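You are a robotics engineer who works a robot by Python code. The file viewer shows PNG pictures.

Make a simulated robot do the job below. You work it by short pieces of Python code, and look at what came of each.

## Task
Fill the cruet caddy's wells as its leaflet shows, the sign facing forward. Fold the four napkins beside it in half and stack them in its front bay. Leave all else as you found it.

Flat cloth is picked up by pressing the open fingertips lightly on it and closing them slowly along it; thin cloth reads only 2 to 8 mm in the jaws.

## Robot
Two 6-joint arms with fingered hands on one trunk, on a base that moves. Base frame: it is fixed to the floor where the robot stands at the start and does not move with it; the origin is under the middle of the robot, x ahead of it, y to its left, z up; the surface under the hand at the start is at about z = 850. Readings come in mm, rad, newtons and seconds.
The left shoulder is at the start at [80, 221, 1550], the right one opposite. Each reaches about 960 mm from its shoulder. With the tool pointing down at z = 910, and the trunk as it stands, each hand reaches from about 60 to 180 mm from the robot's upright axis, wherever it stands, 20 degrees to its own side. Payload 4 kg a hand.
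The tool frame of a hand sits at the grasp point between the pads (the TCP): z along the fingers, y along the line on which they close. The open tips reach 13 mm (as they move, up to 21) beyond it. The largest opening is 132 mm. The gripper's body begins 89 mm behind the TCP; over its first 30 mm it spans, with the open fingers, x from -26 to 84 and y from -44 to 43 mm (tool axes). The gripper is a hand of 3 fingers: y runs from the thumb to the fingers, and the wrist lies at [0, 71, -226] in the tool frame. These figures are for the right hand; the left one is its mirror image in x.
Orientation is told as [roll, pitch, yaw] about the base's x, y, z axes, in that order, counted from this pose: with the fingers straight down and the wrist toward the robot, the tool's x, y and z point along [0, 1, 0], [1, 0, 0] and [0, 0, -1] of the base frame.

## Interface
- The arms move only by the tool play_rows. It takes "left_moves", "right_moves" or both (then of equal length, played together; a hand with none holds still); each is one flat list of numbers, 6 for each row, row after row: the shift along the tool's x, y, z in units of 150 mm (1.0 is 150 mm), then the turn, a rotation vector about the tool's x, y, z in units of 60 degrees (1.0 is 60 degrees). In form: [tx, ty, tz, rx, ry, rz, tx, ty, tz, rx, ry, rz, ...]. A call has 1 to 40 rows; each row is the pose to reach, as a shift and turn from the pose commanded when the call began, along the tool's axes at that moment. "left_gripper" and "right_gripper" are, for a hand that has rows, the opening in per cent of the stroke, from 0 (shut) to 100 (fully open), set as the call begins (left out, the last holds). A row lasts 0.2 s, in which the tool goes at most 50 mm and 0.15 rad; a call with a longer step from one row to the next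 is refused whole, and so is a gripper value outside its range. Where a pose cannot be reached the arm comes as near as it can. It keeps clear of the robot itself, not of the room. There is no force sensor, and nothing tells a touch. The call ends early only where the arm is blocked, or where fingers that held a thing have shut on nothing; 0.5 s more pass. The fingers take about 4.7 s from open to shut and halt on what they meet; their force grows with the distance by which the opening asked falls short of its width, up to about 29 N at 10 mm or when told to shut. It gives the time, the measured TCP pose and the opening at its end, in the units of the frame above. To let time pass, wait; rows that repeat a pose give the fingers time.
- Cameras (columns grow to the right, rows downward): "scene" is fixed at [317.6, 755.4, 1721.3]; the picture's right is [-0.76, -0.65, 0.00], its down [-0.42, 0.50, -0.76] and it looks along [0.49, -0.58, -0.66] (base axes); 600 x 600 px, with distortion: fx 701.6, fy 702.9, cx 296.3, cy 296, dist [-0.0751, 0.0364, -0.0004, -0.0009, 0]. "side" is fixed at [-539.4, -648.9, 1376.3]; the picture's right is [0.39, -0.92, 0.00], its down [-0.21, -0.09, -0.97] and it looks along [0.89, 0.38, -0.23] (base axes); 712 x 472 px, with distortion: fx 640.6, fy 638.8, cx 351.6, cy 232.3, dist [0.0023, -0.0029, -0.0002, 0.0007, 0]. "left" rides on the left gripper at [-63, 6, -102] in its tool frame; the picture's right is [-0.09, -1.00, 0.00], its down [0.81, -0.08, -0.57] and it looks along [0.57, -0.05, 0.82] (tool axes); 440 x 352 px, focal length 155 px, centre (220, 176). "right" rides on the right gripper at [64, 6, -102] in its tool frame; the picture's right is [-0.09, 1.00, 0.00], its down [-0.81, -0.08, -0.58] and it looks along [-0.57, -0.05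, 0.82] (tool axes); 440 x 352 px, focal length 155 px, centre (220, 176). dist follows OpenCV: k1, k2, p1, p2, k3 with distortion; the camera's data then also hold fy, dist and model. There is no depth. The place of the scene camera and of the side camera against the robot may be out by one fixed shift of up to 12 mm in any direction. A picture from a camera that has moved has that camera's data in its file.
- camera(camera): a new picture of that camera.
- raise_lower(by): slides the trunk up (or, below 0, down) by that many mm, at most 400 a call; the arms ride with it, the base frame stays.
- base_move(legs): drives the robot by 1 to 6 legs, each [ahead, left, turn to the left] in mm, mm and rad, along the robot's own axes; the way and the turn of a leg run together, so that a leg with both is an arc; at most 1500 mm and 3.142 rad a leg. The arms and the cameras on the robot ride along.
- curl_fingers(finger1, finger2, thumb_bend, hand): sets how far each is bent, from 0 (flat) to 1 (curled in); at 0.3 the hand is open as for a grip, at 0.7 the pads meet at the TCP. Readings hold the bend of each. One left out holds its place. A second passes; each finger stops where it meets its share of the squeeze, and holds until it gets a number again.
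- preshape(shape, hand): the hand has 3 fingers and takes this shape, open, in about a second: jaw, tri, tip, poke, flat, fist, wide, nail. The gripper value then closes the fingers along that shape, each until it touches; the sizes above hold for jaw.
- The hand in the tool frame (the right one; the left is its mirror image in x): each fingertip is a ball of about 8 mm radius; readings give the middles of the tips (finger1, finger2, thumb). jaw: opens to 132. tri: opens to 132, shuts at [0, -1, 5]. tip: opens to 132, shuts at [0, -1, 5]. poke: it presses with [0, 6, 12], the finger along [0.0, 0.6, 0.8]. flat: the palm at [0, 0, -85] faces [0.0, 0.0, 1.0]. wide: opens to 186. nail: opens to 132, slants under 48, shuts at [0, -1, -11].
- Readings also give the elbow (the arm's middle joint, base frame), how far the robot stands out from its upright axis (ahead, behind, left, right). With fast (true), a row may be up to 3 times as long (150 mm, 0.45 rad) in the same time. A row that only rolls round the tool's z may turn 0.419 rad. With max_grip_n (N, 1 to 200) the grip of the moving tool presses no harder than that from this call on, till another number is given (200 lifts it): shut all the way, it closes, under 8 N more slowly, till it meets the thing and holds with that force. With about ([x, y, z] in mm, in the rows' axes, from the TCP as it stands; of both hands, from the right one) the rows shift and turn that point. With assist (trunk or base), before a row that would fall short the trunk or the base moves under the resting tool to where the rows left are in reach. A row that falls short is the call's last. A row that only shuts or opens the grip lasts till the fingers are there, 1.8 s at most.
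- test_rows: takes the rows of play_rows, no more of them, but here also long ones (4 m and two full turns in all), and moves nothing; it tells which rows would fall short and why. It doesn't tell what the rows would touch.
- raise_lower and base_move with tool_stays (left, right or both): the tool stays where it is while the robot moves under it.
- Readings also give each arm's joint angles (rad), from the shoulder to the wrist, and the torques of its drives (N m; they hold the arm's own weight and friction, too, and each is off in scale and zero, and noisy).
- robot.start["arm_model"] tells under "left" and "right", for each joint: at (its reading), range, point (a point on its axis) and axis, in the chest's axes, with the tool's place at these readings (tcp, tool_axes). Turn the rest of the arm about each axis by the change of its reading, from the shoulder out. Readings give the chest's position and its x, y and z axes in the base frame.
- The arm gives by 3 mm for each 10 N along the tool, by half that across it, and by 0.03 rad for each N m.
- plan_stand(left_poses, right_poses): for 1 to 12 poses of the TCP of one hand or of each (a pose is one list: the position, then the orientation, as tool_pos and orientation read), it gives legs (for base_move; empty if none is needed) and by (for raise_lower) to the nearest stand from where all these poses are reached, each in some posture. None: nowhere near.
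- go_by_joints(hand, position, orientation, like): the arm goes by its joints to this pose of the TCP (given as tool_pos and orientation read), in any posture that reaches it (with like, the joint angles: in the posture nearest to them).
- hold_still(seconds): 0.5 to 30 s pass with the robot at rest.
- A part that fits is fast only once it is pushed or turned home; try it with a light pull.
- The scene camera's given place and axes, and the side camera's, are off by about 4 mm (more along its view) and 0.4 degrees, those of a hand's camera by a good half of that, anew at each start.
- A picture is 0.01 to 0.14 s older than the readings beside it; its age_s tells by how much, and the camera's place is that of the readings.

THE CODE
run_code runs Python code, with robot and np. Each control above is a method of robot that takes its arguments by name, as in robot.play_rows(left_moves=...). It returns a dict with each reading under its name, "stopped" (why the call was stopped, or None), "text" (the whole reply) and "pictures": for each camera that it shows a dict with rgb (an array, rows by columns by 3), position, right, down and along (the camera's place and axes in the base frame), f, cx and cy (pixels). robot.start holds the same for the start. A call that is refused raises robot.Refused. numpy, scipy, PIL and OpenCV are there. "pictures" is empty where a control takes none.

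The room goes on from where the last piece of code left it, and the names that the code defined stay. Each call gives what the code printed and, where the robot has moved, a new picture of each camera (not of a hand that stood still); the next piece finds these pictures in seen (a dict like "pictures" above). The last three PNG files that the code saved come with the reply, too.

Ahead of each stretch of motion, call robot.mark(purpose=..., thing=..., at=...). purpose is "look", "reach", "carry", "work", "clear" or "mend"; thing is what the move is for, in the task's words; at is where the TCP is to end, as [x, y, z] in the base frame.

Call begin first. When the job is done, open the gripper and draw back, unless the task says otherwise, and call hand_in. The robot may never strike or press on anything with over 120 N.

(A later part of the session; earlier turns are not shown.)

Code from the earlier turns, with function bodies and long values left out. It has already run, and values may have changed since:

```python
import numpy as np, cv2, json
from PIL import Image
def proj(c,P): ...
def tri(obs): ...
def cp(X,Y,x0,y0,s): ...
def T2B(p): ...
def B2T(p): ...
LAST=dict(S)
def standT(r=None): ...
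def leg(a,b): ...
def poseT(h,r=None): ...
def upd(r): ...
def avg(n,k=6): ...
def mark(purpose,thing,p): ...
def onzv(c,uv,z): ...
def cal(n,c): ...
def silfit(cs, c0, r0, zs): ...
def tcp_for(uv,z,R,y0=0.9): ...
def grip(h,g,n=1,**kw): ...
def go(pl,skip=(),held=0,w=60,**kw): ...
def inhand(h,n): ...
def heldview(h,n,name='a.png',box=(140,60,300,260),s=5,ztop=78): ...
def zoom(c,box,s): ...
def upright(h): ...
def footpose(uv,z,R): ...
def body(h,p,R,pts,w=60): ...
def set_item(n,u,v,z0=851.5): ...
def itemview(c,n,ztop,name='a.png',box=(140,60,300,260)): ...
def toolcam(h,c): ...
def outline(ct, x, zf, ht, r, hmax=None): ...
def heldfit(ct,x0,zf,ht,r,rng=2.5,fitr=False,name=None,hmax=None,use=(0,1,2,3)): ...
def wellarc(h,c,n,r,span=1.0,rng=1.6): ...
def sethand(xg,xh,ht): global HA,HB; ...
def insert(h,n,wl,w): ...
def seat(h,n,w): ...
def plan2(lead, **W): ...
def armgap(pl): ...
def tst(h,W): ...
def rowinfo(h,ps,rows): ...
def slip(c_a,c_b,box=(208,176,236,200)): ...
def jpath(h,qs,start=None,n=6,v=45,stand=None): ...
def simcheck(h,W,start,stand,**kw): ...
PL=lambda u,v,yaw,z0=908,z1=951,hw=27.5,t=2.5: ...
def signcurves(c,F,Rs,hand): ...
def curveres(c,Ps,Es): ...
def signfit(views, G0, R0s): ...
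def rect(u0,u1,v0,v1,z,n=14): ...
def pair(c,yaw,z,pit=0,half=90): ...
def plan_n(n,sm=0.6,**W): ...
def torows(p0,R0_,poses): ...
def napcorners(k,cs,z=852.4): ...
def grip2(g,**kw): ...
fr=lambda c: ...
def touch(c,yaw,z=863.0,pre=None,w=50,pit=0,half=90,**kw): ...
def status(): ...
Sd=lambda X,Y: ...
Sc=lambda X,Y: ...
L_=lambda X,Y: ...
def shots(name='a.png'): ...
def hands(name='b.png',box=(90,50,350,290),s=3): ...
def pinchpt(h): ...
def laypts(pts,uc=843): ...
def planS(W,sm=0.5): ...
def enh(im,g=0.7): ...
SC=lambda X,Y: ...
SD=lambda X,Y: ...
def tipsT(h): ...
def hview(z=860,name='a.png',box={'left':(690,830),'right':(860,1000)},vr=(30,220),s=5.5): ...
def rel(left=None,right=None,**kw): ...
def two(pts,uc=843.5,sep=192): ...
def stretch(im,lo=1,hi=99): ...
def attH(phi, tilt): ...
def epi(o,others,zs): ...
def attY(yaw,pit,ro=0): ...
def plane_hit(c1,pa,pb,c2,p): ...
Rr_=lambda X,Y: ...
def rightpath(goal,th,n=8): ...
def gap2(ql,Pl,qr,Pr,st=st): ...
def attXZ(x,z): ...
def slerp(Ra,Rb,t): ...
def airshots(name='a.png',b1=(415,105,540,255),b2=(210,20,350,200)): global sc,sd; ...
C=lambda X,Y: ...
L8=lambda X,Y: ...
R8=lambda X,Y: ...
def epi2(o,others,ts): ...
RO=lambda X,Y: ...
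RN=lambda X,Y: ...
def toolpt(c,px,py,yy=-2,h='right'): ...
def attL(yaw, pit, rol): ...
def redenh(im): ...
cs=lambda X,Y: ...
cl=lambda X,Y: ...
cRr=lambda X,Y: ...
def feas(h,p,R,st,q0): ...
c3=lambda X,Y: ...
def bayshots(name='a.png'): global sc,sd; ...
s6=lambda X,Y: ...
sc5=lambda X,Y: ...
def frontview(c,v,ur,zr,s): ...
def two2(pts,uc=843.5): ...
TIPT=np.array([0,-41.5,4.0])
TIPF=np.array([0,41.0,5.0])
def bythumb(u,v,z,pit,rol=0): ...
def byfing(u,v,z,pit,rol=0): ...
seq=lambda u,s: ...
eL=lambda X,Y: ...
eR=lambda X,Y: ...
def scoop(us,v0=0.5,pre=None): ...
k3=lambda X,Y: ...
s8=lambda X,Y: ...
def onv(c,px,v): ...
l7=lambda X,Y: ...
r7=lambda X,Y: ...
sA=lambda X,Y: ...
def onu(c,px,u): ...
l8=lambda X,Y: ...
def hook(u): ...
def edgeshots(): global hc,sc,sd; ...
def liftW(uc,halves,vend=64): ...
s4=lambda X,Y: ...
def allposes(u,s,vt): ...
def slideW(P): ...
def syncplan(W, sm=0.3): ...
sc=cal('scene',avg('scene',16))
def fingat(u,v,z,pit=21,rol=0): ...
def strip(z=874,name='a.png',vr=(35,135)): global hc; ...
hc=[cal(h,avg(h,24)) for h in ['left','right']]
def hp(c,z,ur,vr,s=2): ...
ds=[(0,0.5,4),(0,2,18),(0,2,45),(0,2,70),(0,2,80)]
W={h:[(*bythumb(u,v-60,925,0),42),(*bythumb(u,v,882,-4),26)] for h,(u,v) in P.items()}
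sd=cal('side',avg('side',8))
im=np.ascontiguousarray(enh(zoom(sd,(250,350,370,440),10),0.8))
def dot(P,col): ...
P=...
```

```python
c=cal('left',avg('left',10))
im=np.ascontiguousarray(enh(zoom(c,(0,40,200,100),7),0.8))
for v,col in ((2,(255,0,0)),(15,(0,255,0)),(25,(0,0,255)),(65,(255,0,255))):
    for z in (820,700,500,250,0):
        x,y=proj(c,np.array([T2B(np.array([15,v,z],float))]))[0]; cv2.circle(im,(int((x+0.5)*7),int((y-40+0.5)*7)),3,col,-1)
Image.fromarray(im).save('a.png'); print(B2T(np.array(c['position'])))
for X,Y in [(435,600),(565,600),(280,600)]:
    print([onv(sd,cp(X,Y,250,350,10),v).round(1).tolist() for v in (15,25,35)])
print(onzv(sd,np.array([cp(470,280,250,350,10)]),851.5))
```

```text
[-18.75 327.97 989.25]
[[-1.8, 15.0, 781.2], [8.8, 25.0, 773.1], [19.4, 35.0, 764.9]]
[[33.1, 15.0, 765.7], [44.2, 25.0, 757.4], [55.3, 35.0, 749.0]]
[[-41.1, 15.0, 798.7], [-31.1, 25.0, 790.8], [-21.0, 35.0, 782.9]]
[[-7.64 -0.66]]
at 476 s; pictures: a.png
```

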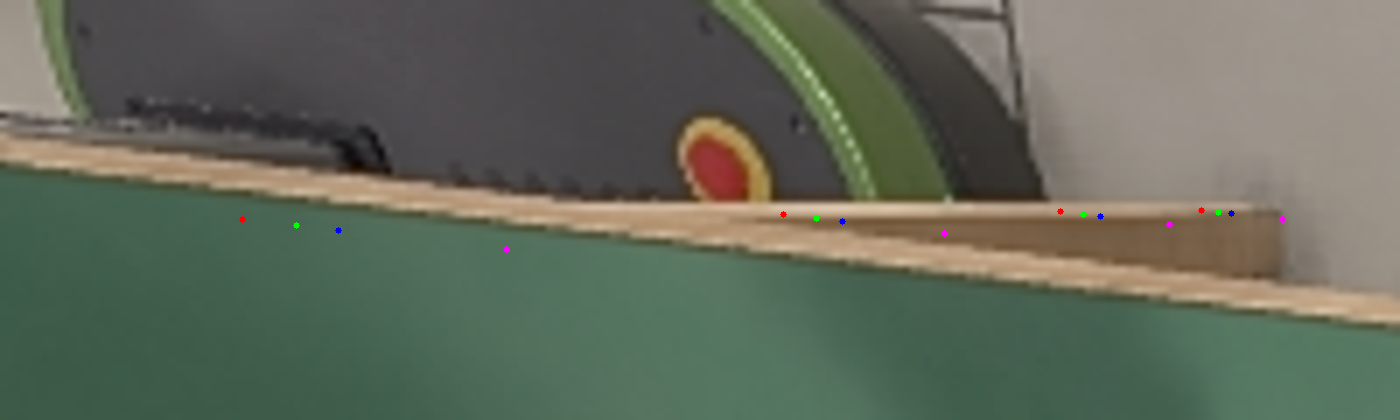

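```python
def slideW2(P,z=857.9):
    W={}
    for h,(u,v) in P.items():
        W[h]=[(*bythumb(u,v,867,-4),14),(*bythumb(u,v,z,-4),4),(*bythumb(u,v-12,z,-4),9),(*bythumb(u,40,z,-4),26),(*bythumb(u,8,z+0.4,-4),15),(*bythumb(u,-1,z+0.8,-4),6),
              (*bythumb(u,-1,866,-2),6),(*bythumb(u,3,870,24),25),(*byfing(u,-44,810,45),25)]
    return W
W=slideW2({'left':(44,370.5),'right':(245,373.5)})
pl=syncplan(W); print(len(pl['left']))
mark('work','blue napkin',W['right'][-1][0])
r=go(pl,w=66)
edgeshots()
```

```text
31
left {'err': 0.04, 'margin': 0.17, 'leaf': 506.06, 'items': 565.45, 'jump': 0.23} vinegar q [-1.34 -0.49  0.    1.48 -1.61 -1.34 -0.99] elbow [-215. -284. 1172.]
right {'err': 0.03, 'margin': 0.19, 'leaf': 277.23, 'items': 334.02, 'jump': 0.22} vinegar q [-1.33 -0.48  0.    1.48 -1.63 -1.31 -1.  ] elbow [ 503. -296. 1170.]
left 31 rows; at [ 44.7 -18.2 842.5] err [ 0.7  0.4 -0. ] rot [-0.08 -0.08  0.08] w 66.1
right 31 rows; at [244.1 -18.2 841.8] err [-0.9  0.4 -0.7] rot [-0.02  0.28 -0.25] w 66.6
at 484 s; pictures: scene, right, left, side, b.png
```

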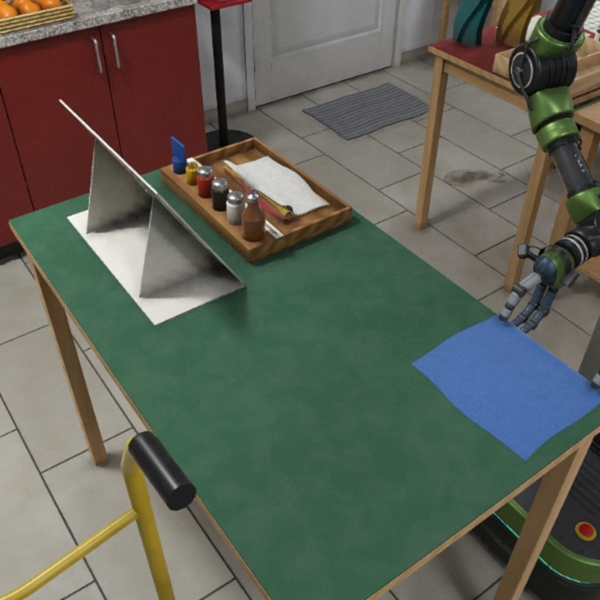

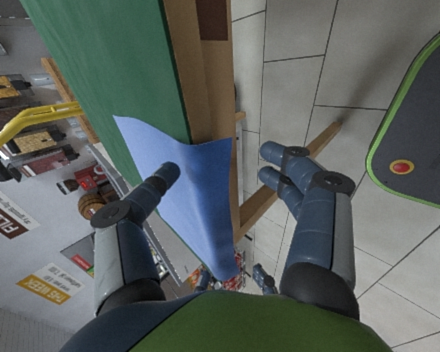

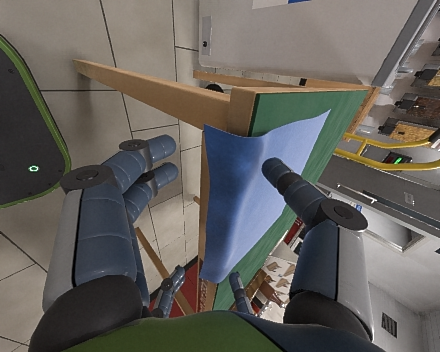

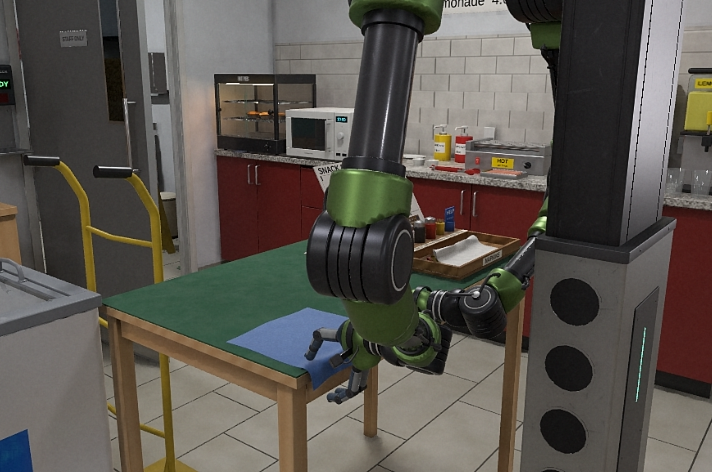

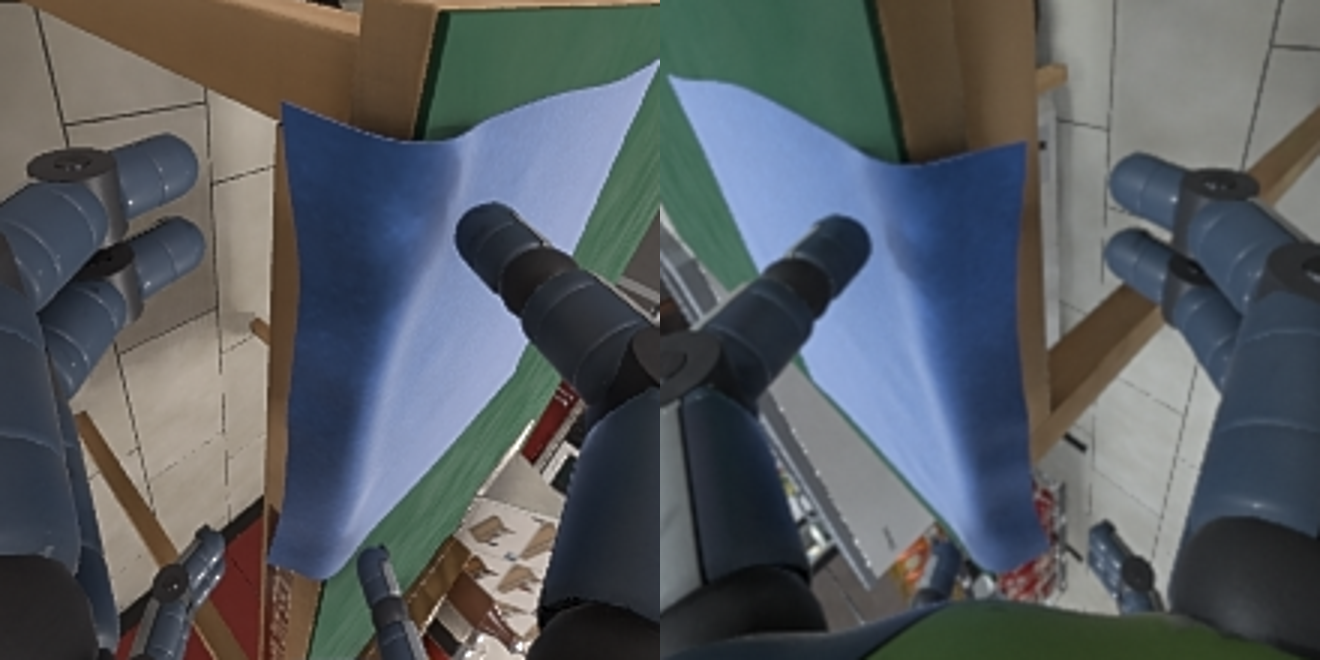

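```python
for n,a,b in [('left',(283,101),(1050-660,553)),('right',(268,563),(1027-660,141))]:
    P,r=tri([(hc[0],*k3(*a)),(hc[1],*k3(*b))]); print(n,B2T(P).round(1),r)
print(tipsT('left').round(1),tipsT('right').round(1))
```

```text
left [ 18.1 -17.8 821.8] [0.6, 0.6]
right [267.8 -19.4 824.4] [0.3, 0.3]
[[ 32.5 -43.6 809.8]
 [ 57.  -44.  809.4]
 [ 44.4  14.5 869.8]] [[255.3 -43.7 808.5]
 [231.9 -44.4 809.9]
 [244.9  14.5 868.8]]
at 484 s; pictures: none, as the robot has not moved
```

```python
W={'left':hook(41.5),'right':hook(244.8)}
mark('reach','blue napkin',W['right'][-1][0])
r=go(planS(W,0.25),w=66)
edgeshots(); print(tipsT('left').round(1),tipsT('right').round(1))
```

```text
left {'err': 0.04, 'margin': 0.59, 'leaf': 616.15, 'items': 642.88, 'jump': 0.11} vinegar q [-1.09 -0.55  0.    1.68 -1.71 -1.12 -1.11] elbow [-220. -328. 1180.]
right {'err': 0.04, 'margin': 0.6, 'leaf': 441.65, 'items': 441.23, 'jump': 0.1} vinegar q [-1.1  -0.53  0.    1.67 -1.71 -1.1  -1.12] elbow [ 506. -333. 1177.]
left 13 rows; at [ 42.   16.  894.4] err [0.5 0.2 0.4] rot [0.3  0.2  0.08] w 66.1
right 13 rows; at [244.8  15.9 893.9] err [ 0.   0.  -0.1] rot [-0.11 -0.    0.16] w 66.6
[[ 29.7  -8.6 861.1]
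 [ 54.2  -9.  860.6]
 [ 41.9  48.  922.5]] [[256.4  -9.  860.3]
 [233.   -9.9 861.5]
 [245.3  48.1 921.4]]
at 487 s; pictures: scene, right, left, side, b.png
```

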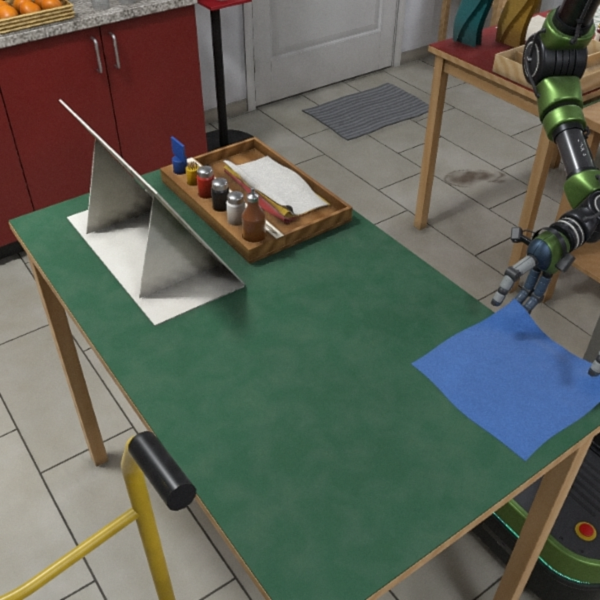

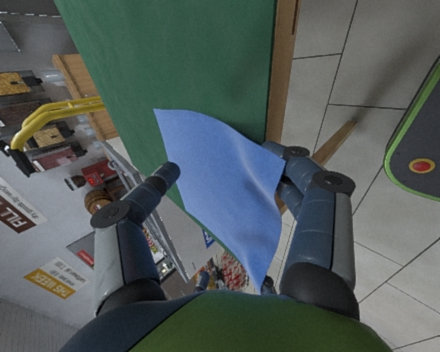

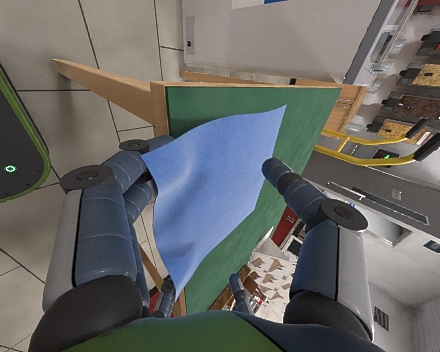

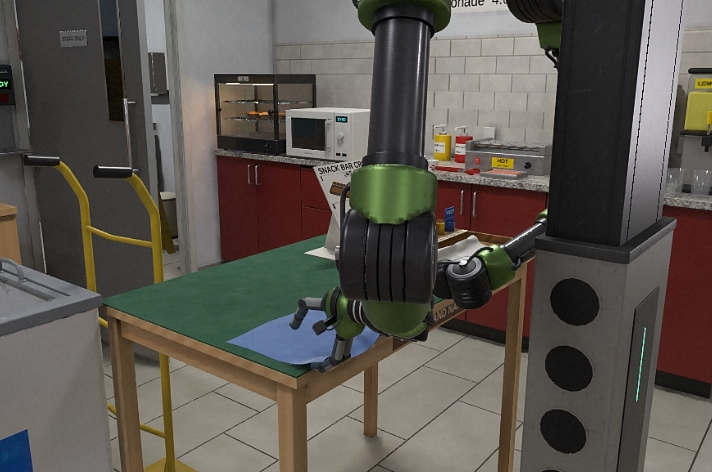

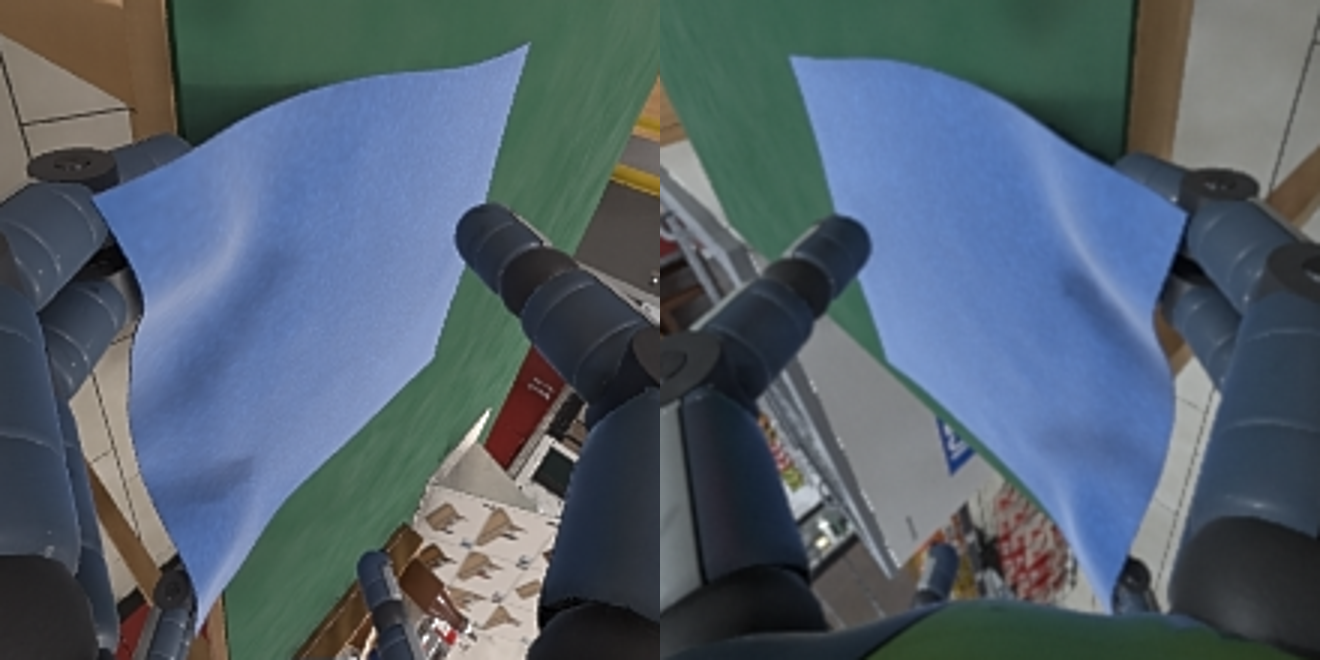

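```python
ds=[(0,-i,-0.4*i) for i in range(1,13)]
r=rel(left=ds,right=ds,left_gripper=0,right_gripper=0,max_grip_n=20)
edgeshots(); print(tipsT('left').round(1),tipsT('right').round(1),r['stopped'])
```

```text
left [ 41.9   4.4 889.5] w 0.0 tips [[-12.6, 5.5, 6.9], [11.7, 4.9, 7.8], [-0.6, -7.2, 6.3]] tq [ 0.7 -1.9 -0.2  5.9 -0.9 -0.4 -0.1]
right [245.    4.2 889.1] w 0.0 tips [[12.1, 5.5, 6.7], [-11.9, 7.4, 6.7], [0.3, -6.0, 5.6]] tq [-0.4 -0.5 -1.4  6.8 -0.8 -0.5  0. ]
[[ 29.3   5.5 880.8]
 [ 53.6   6.6 880.5]
 [ 41.3  13.9 890.4]] [[257.1   5.2 880.5]
 [233.1   3.8 879.1]
 [245.3  12.4 889.5]] None
at 499 s; pictures: scene, right, left, side, b.png
```

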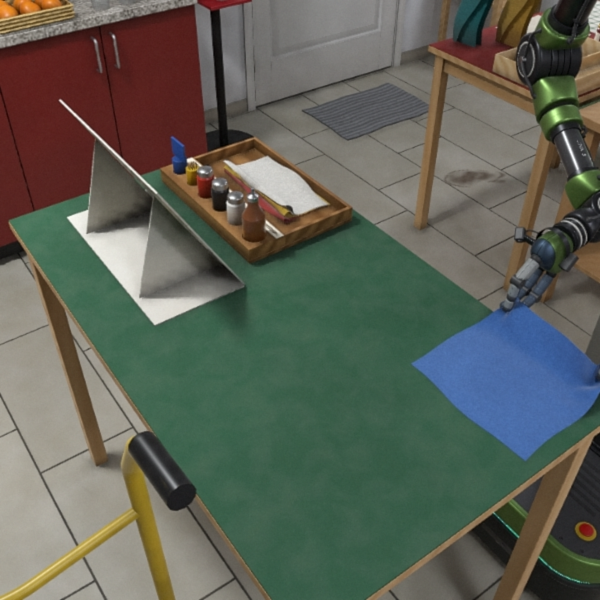

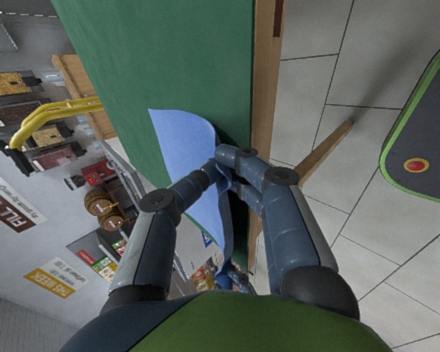

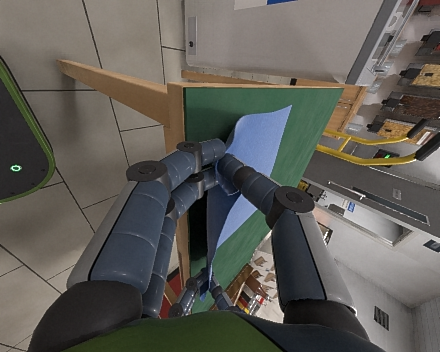

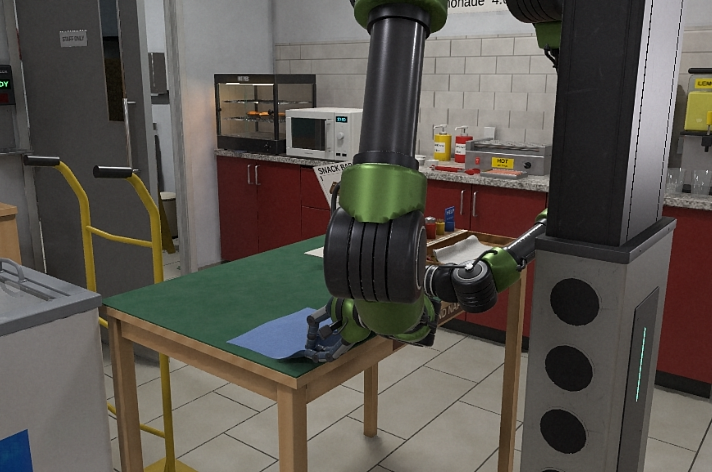

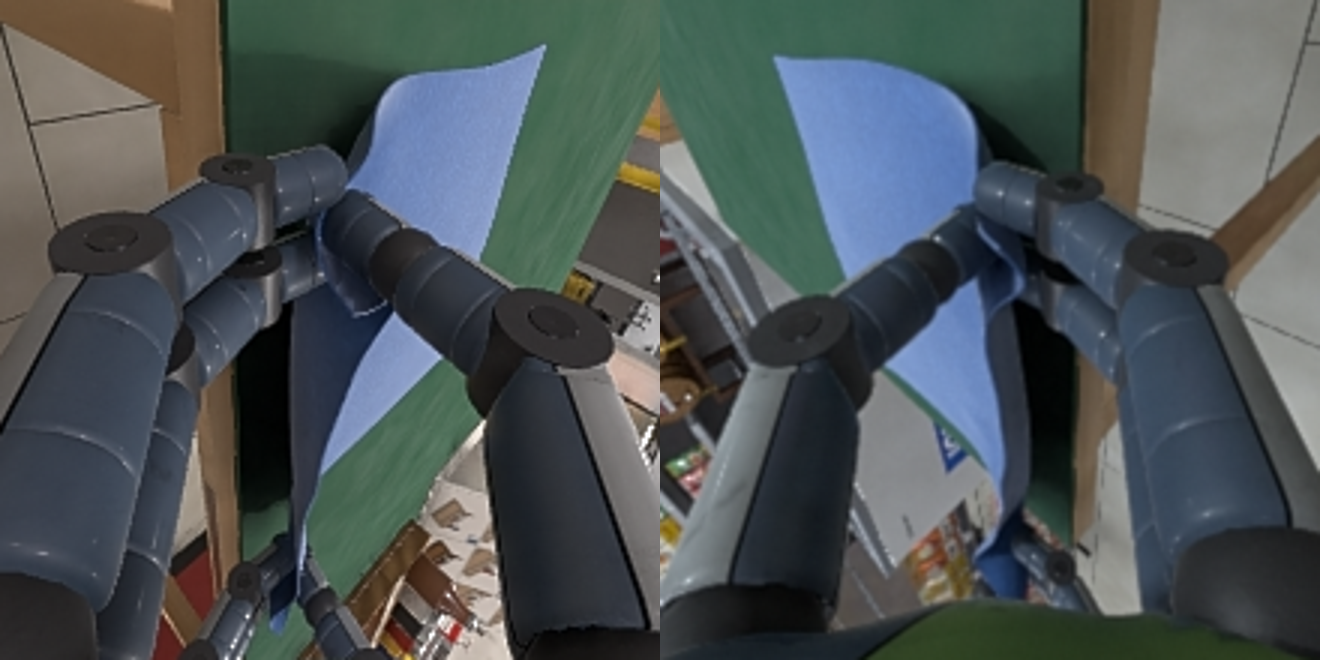

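```python
uc=(poseT('left')[0][0]+poseT('right')[0][0])/2; half=(poseT('right')[0][0]-poseT('left')[0][0])/2; print(uc,half)
W=two2([(18,935,40,0,half+1.1,22),(42,1010,24,5,half+2.5,28),(36,1082,8,11,half+3.2,28),(-16,1124,0,14,half+3.2,20)],uc)
mark('carry','blue napkin',W['right'][-1][0])
r=go(planS(W),w=5)
print(r['left_joint torques'],r['right_joint torques'],r['stopped'])
edgeshots()
```

```text
143.48530191312227 101.55198562256037
left {'err': 0.01, 'margin': 0.05, 'leaf': 634.98, 'items': 639.07, 'jump': 0.3} vinegar q [-0.77 -0.22  0.    2.51 -0.65 -1.82 -2.77] elbow [-106. -286. 1146.]
right {'err': 0.04, 'margin': 0.08, 'leaf': 470.34, 'items': 448.21, 'jump': 0.31} vinegar q [-0.8  -0.19  0.    2.49 -0.65 -1.82 -2.77] elbow [ 393. -285. 1145.]
left 13 rows; at [  38.8  -15.  1124.2] err [0.  1.  0.2] rot [-0.23 -0.02 -0.3 ] w 0.0
right 13 rows; at [ 247.3  -16.6 1124. ] err [-1.  -0.6  0. ] rot [ 0.52 -0.09 -0.01] w 0.0
[1.06, 4.18, 0.03, 5.48, -0.93, 0.1, -0.34] [0.55, 5.33, -0.97, 6.19, -0.63, 0.01, -0.24] None
at 503 s; pictures: scene, right, left, side, b.png
```

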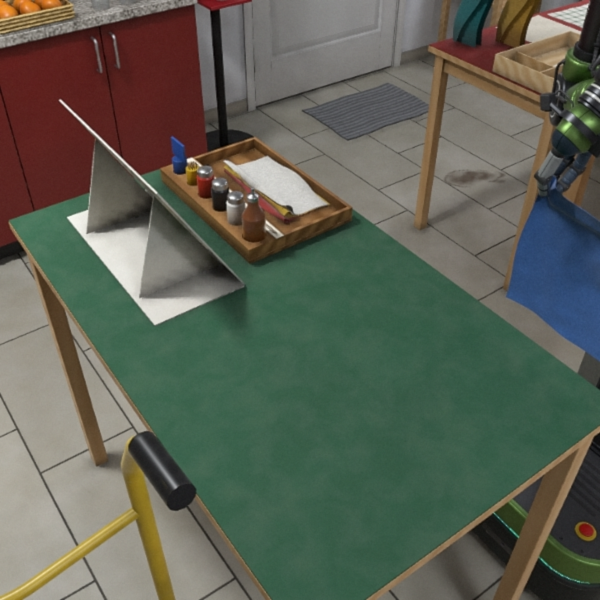

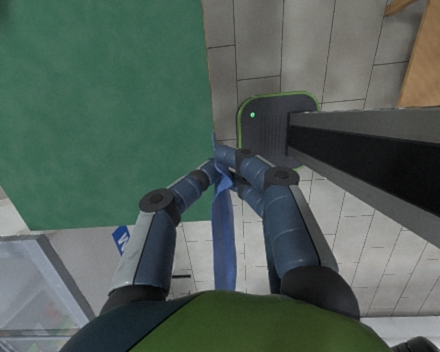

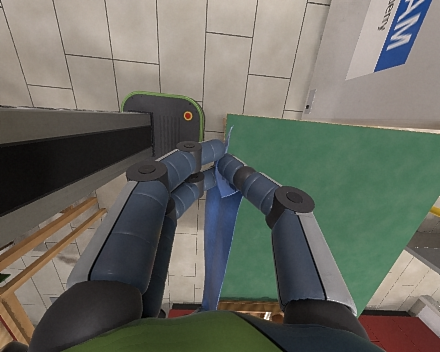

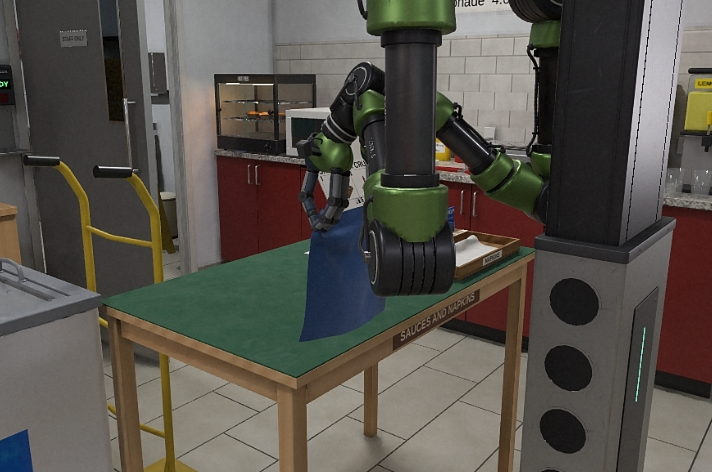

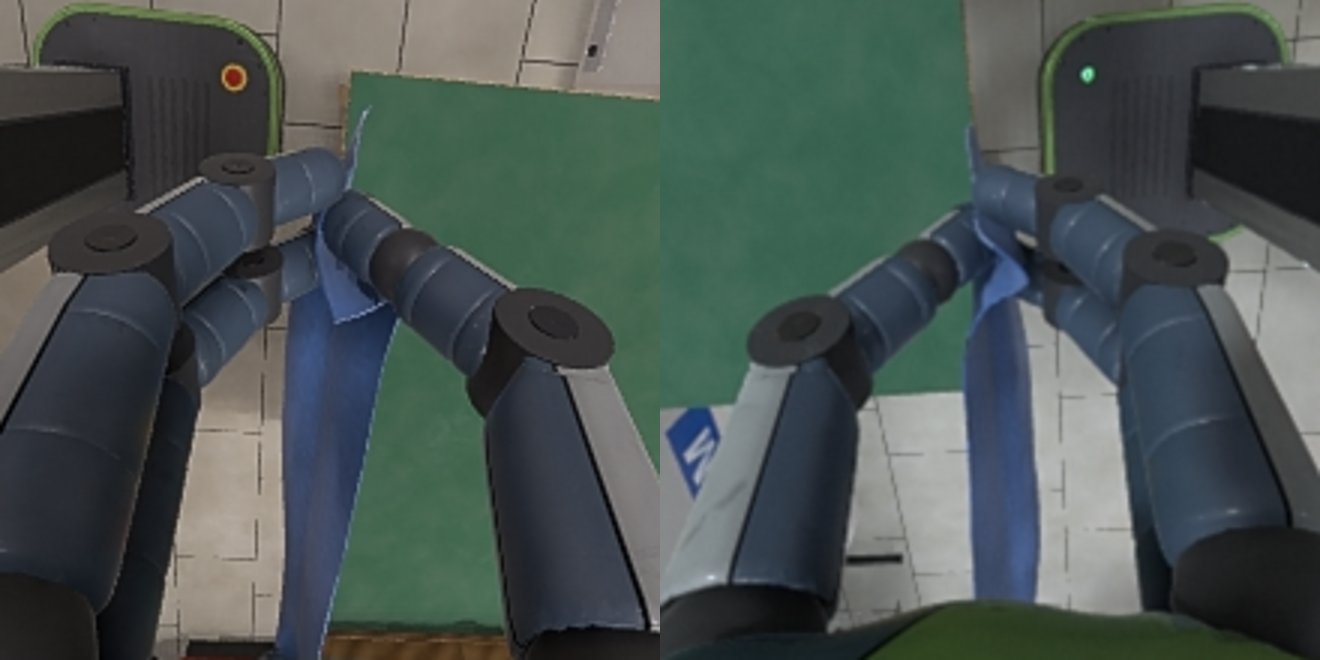

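```python
mark('carry','blue napkin',(945,-20,1124))
upd(robot.base_move(legs=[leg(standT()[:3],(843.5,-345,89.4))])); print(standT(),LAST['stopped'],poseT('left')[0].round(1),poseT('right')[0].round(1))
airshots('a.png',(430,135,565,295),(240,0,380,192))
edgeshots()
```

```text
(np.float64(840.6603622584108), np.float64(-338.3201077789456), np.float64(89.66665428019017), 1519.5) None [ 732.7  -16.6 1123.9] [ 941.2  -16.6 1124.2]
at 508 s; pictures: scene, right, left, side, a.png, b.png
```

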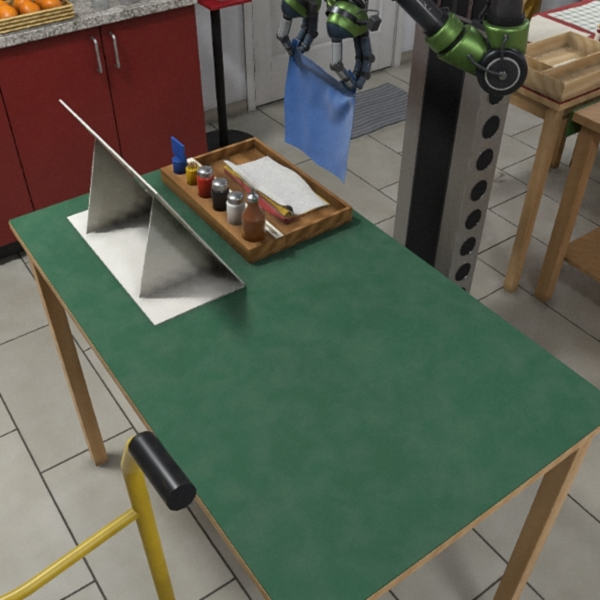

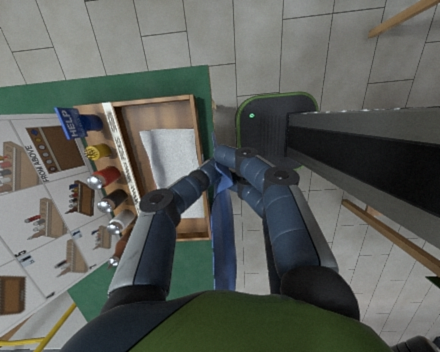

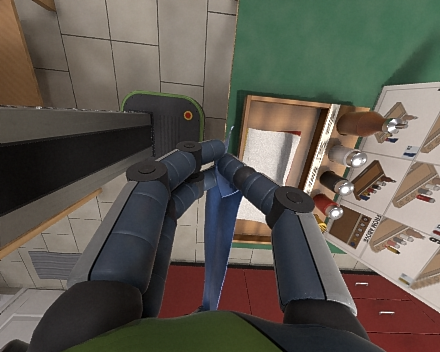

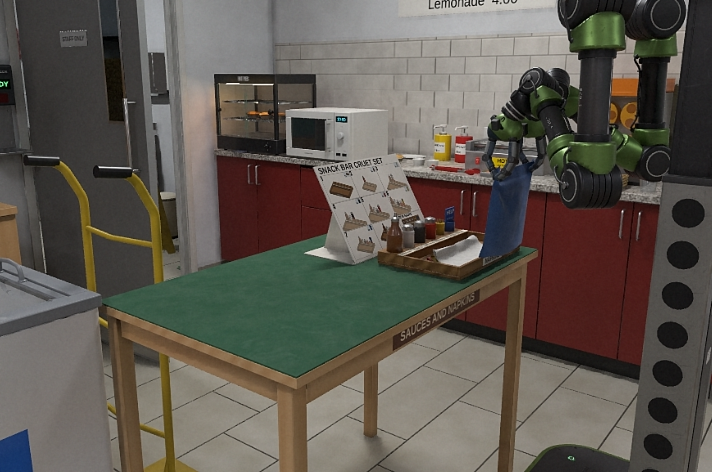

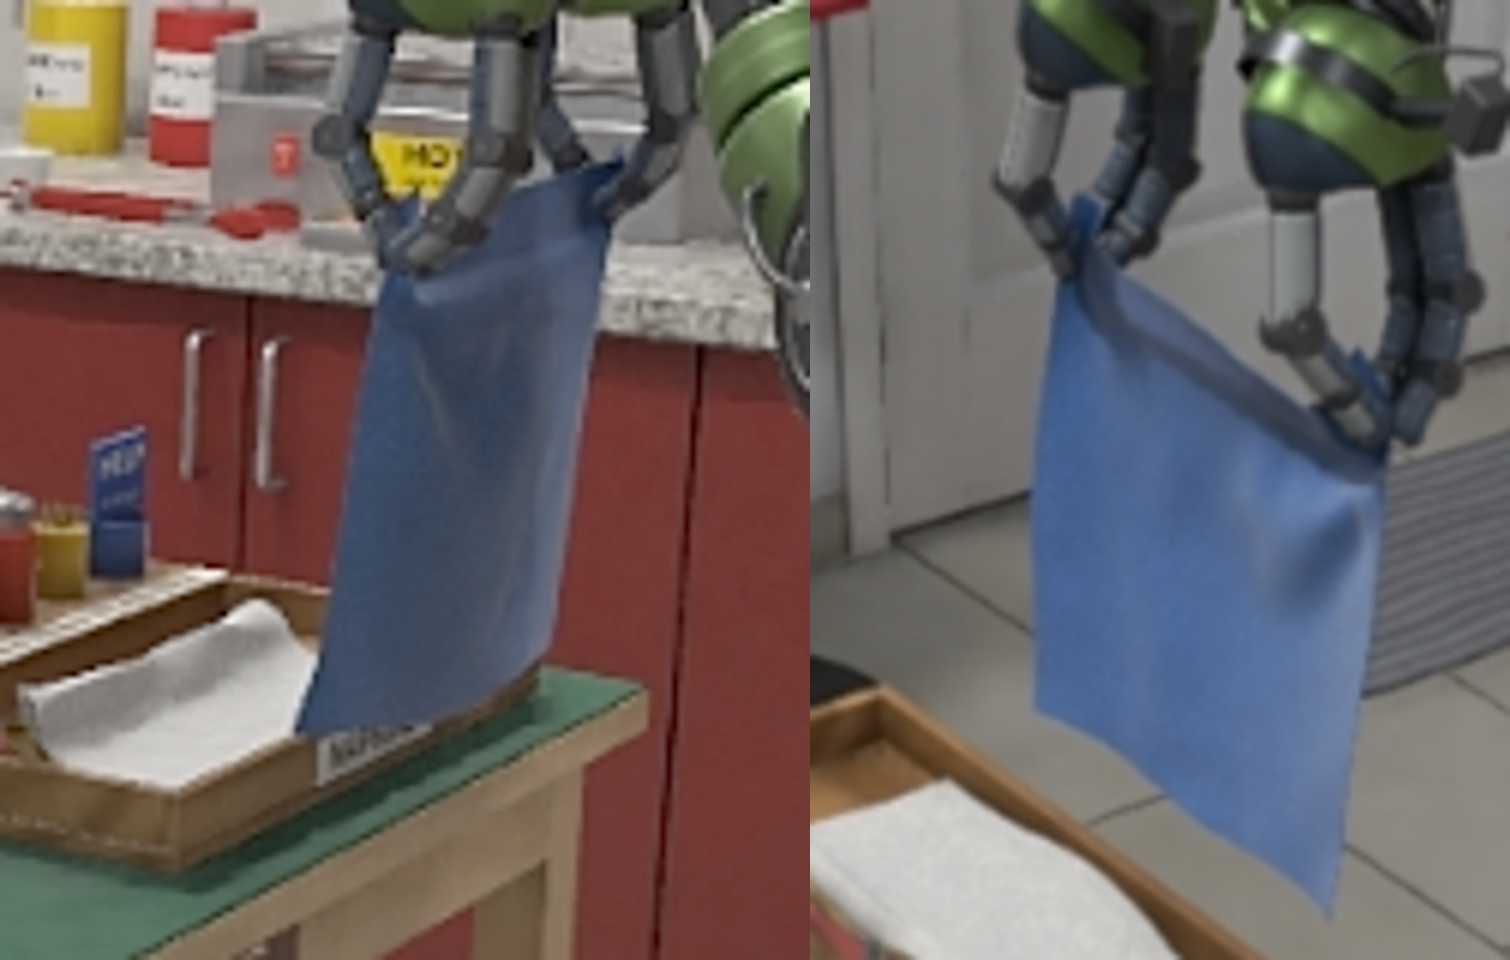

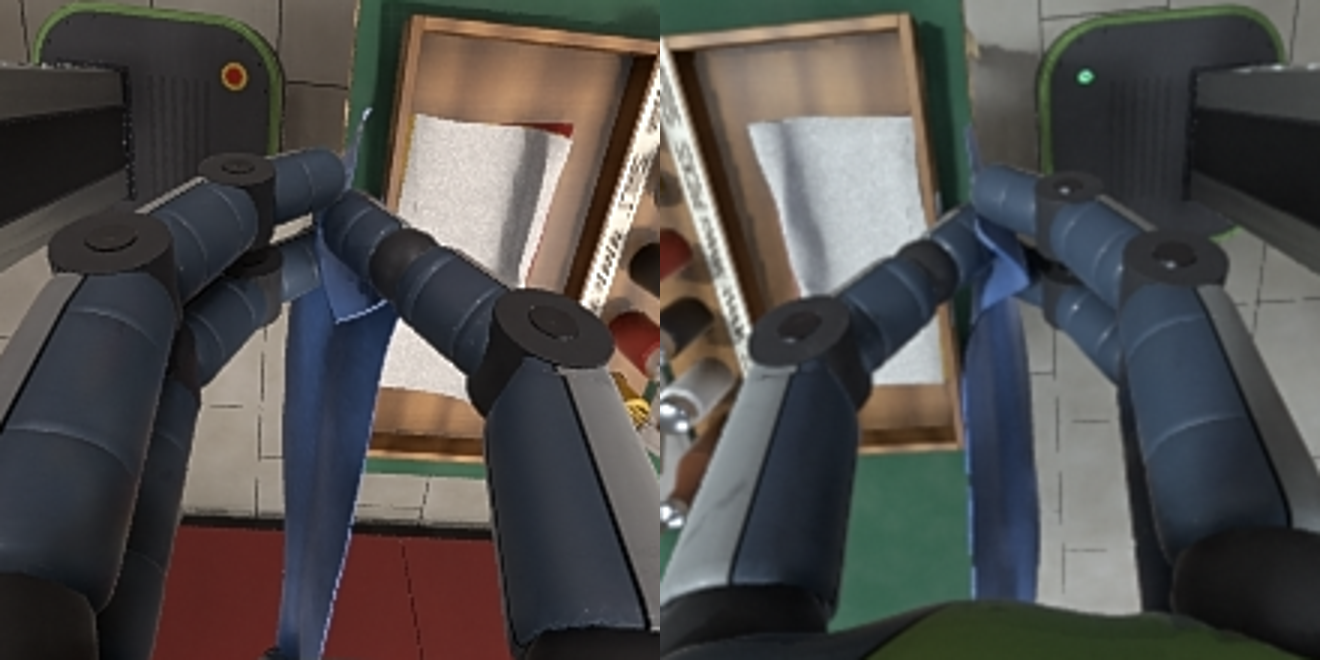

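```python
for a,b in [((297,735),(1332,920)),((552,645),(1035,708))]:
    P,r=tri([(sd,*cp(a[0],a[1],430,135,6)),(sc,*cp(b[0]-810,b[1],240,0,5))]); print(B2T(P).round(1),r)
print(onzv(sc,np.array([cp(X-810,Y,240,0,5) for X,Y in [(1332,920),(1270,868),(1200,820),(1150,778),(1100,738),(1035,708)]]),900).round(0).tolist())
hview(872,'b.png',{'left':(690,850),'right':(850,1010)},(10,220),4.5)
```

```text
[712.4  12.3 906.4] [0.3, 0.3]
[955.8  -0.4 898. ] [1.1, 1.1]
[[720.0, 6.0], [770.0, 1.0], [821.0, 2.0], [865.0, -2.0], [909.0, -5.0], [951.0, 3.0]]
left [[719.1, -21.3, 1120.6], [742.5, -19.9, 1115.1], [731.3, -11.4, 1118.6]]
right [[954.6, -21.0, 1121.7], [931.4, -21.6, 1116.5], [942.8, -12.5, 1119.4]]
at 508 s; pictures: b.png
```

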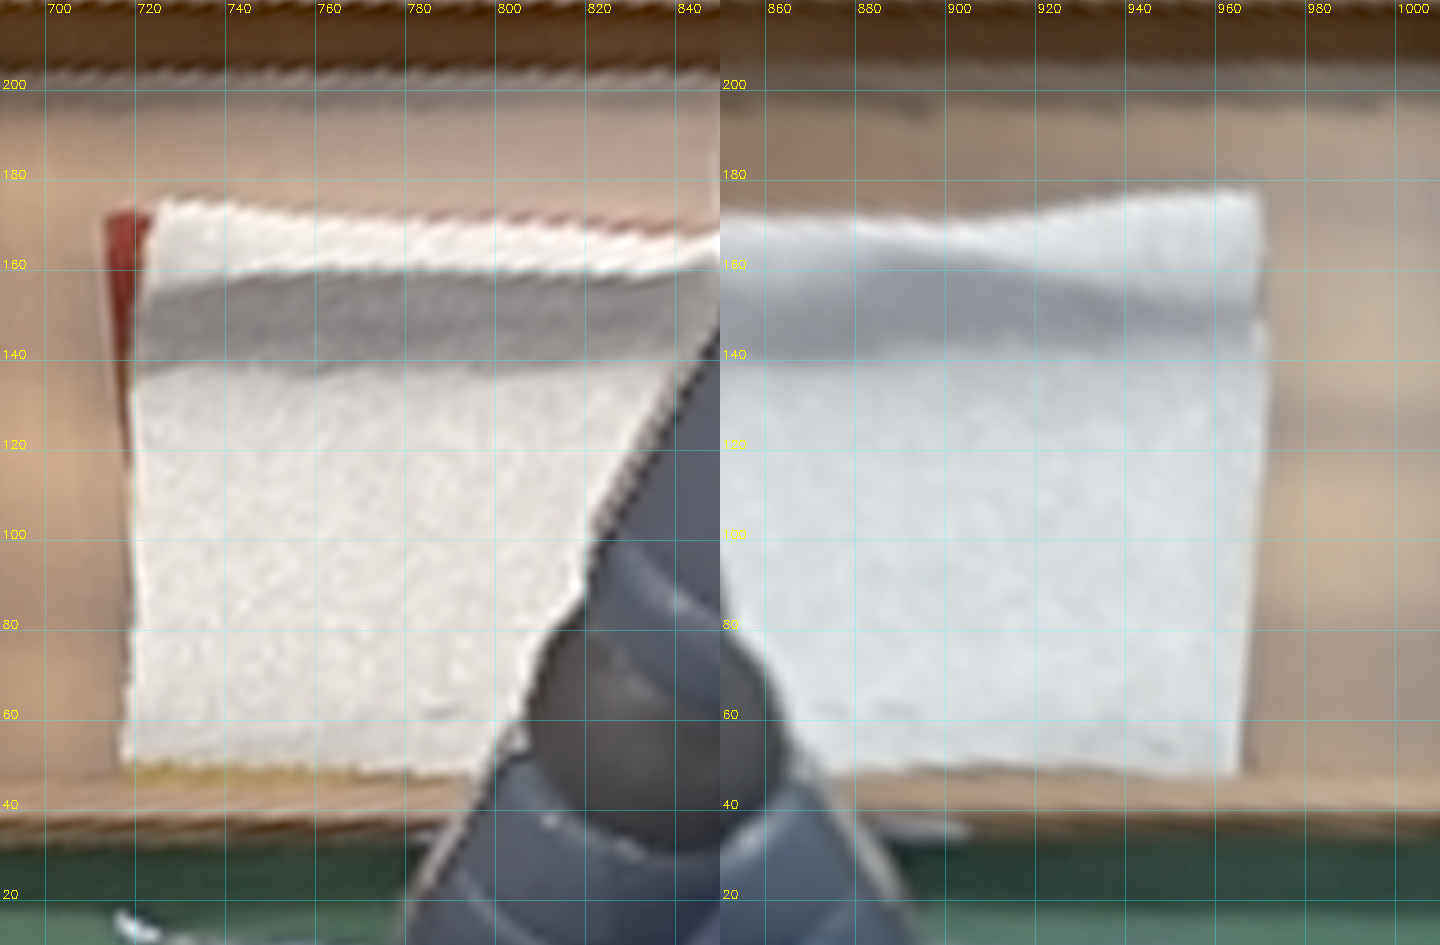

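```python
H=104.1; UC=839.5
def skew(W,offs):
    for h,s in (('left',-1),('right',1)):
        W[h]=[(p+s*np.array(o,float),R,sp) for (p,R,sp),o in zip(W[h],offs)]
    return W
W=two2([(-12,1096,0,14,H,14),(40,1087,-2,14,H,18),(94,1082,-7,14,H,18),(126,1061,-8,14,H,18),(160,1035,-8,14,H,18),(195,1016,-6,14,H,12)],UC)
W=skew(W,[(0,0,3.5),(0,0,3.5),(0,0.8,3.4),(0,1.2,3.3),(0,1.6,3.1),(0,1.8,3.0)])
mark('work','blue napkin',W['right'][-1][0])
r=go(planS(W),w=5)
print(r['left_joint torques'],r['right_joint torques'],r['stopped'])
bayshots(); hview(872,'b.png',{'left':(690,850),'right':(850,1010)},(10,200),4.8)
```

```text
left {'err': 0.02, 'margin': 0.06, 'leaf': 169.51, 'items': 54.73, 'jump': 0.06} vinegar q [-0.4   0.17  0.    1.75 -0.42 -1.44 -2.86] elbow [ 660. -161. 1157.]
right {'err': 0.01, 'margin': 0.08, 'leaf': 169.33, 'items': 70.66, 'jump': 0.06} sign q [-0.41  0.19  0.    1.73 -0.42 -1.45 -2.86] elbow [1019. -156. 1159.]
left 18 rows; at [ 737.1  193.3 1013.1] err [1.7 0.1 0.1] rot [-0.2   0.02  0.02] w 0.0
right 18 rows; at [ 944.5  196.6 1018.9] err [ 0.9 -0.2 -0.1] rot [-0.25  0.1  -0.06] w 0.0
[1.67, 13.02, -0.08, 6.62, -0.94, 0.28, -0.24] [0.2, 13.28, -0.79, 7.42, -0.64, 0.21, -0.09] None
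left [[723.6, 187.9, 1010.3], [747.0, 189.4, 1004.6], [735.5, 197.9, 1007.3]]
right [[957.6, 191.5, 1016.8], [934.5, 191.1, 1011.9], [946.2, 200.0, 1013.7]]
at 512 s; pictures: scene, right, left, side, a.png, b.png
```

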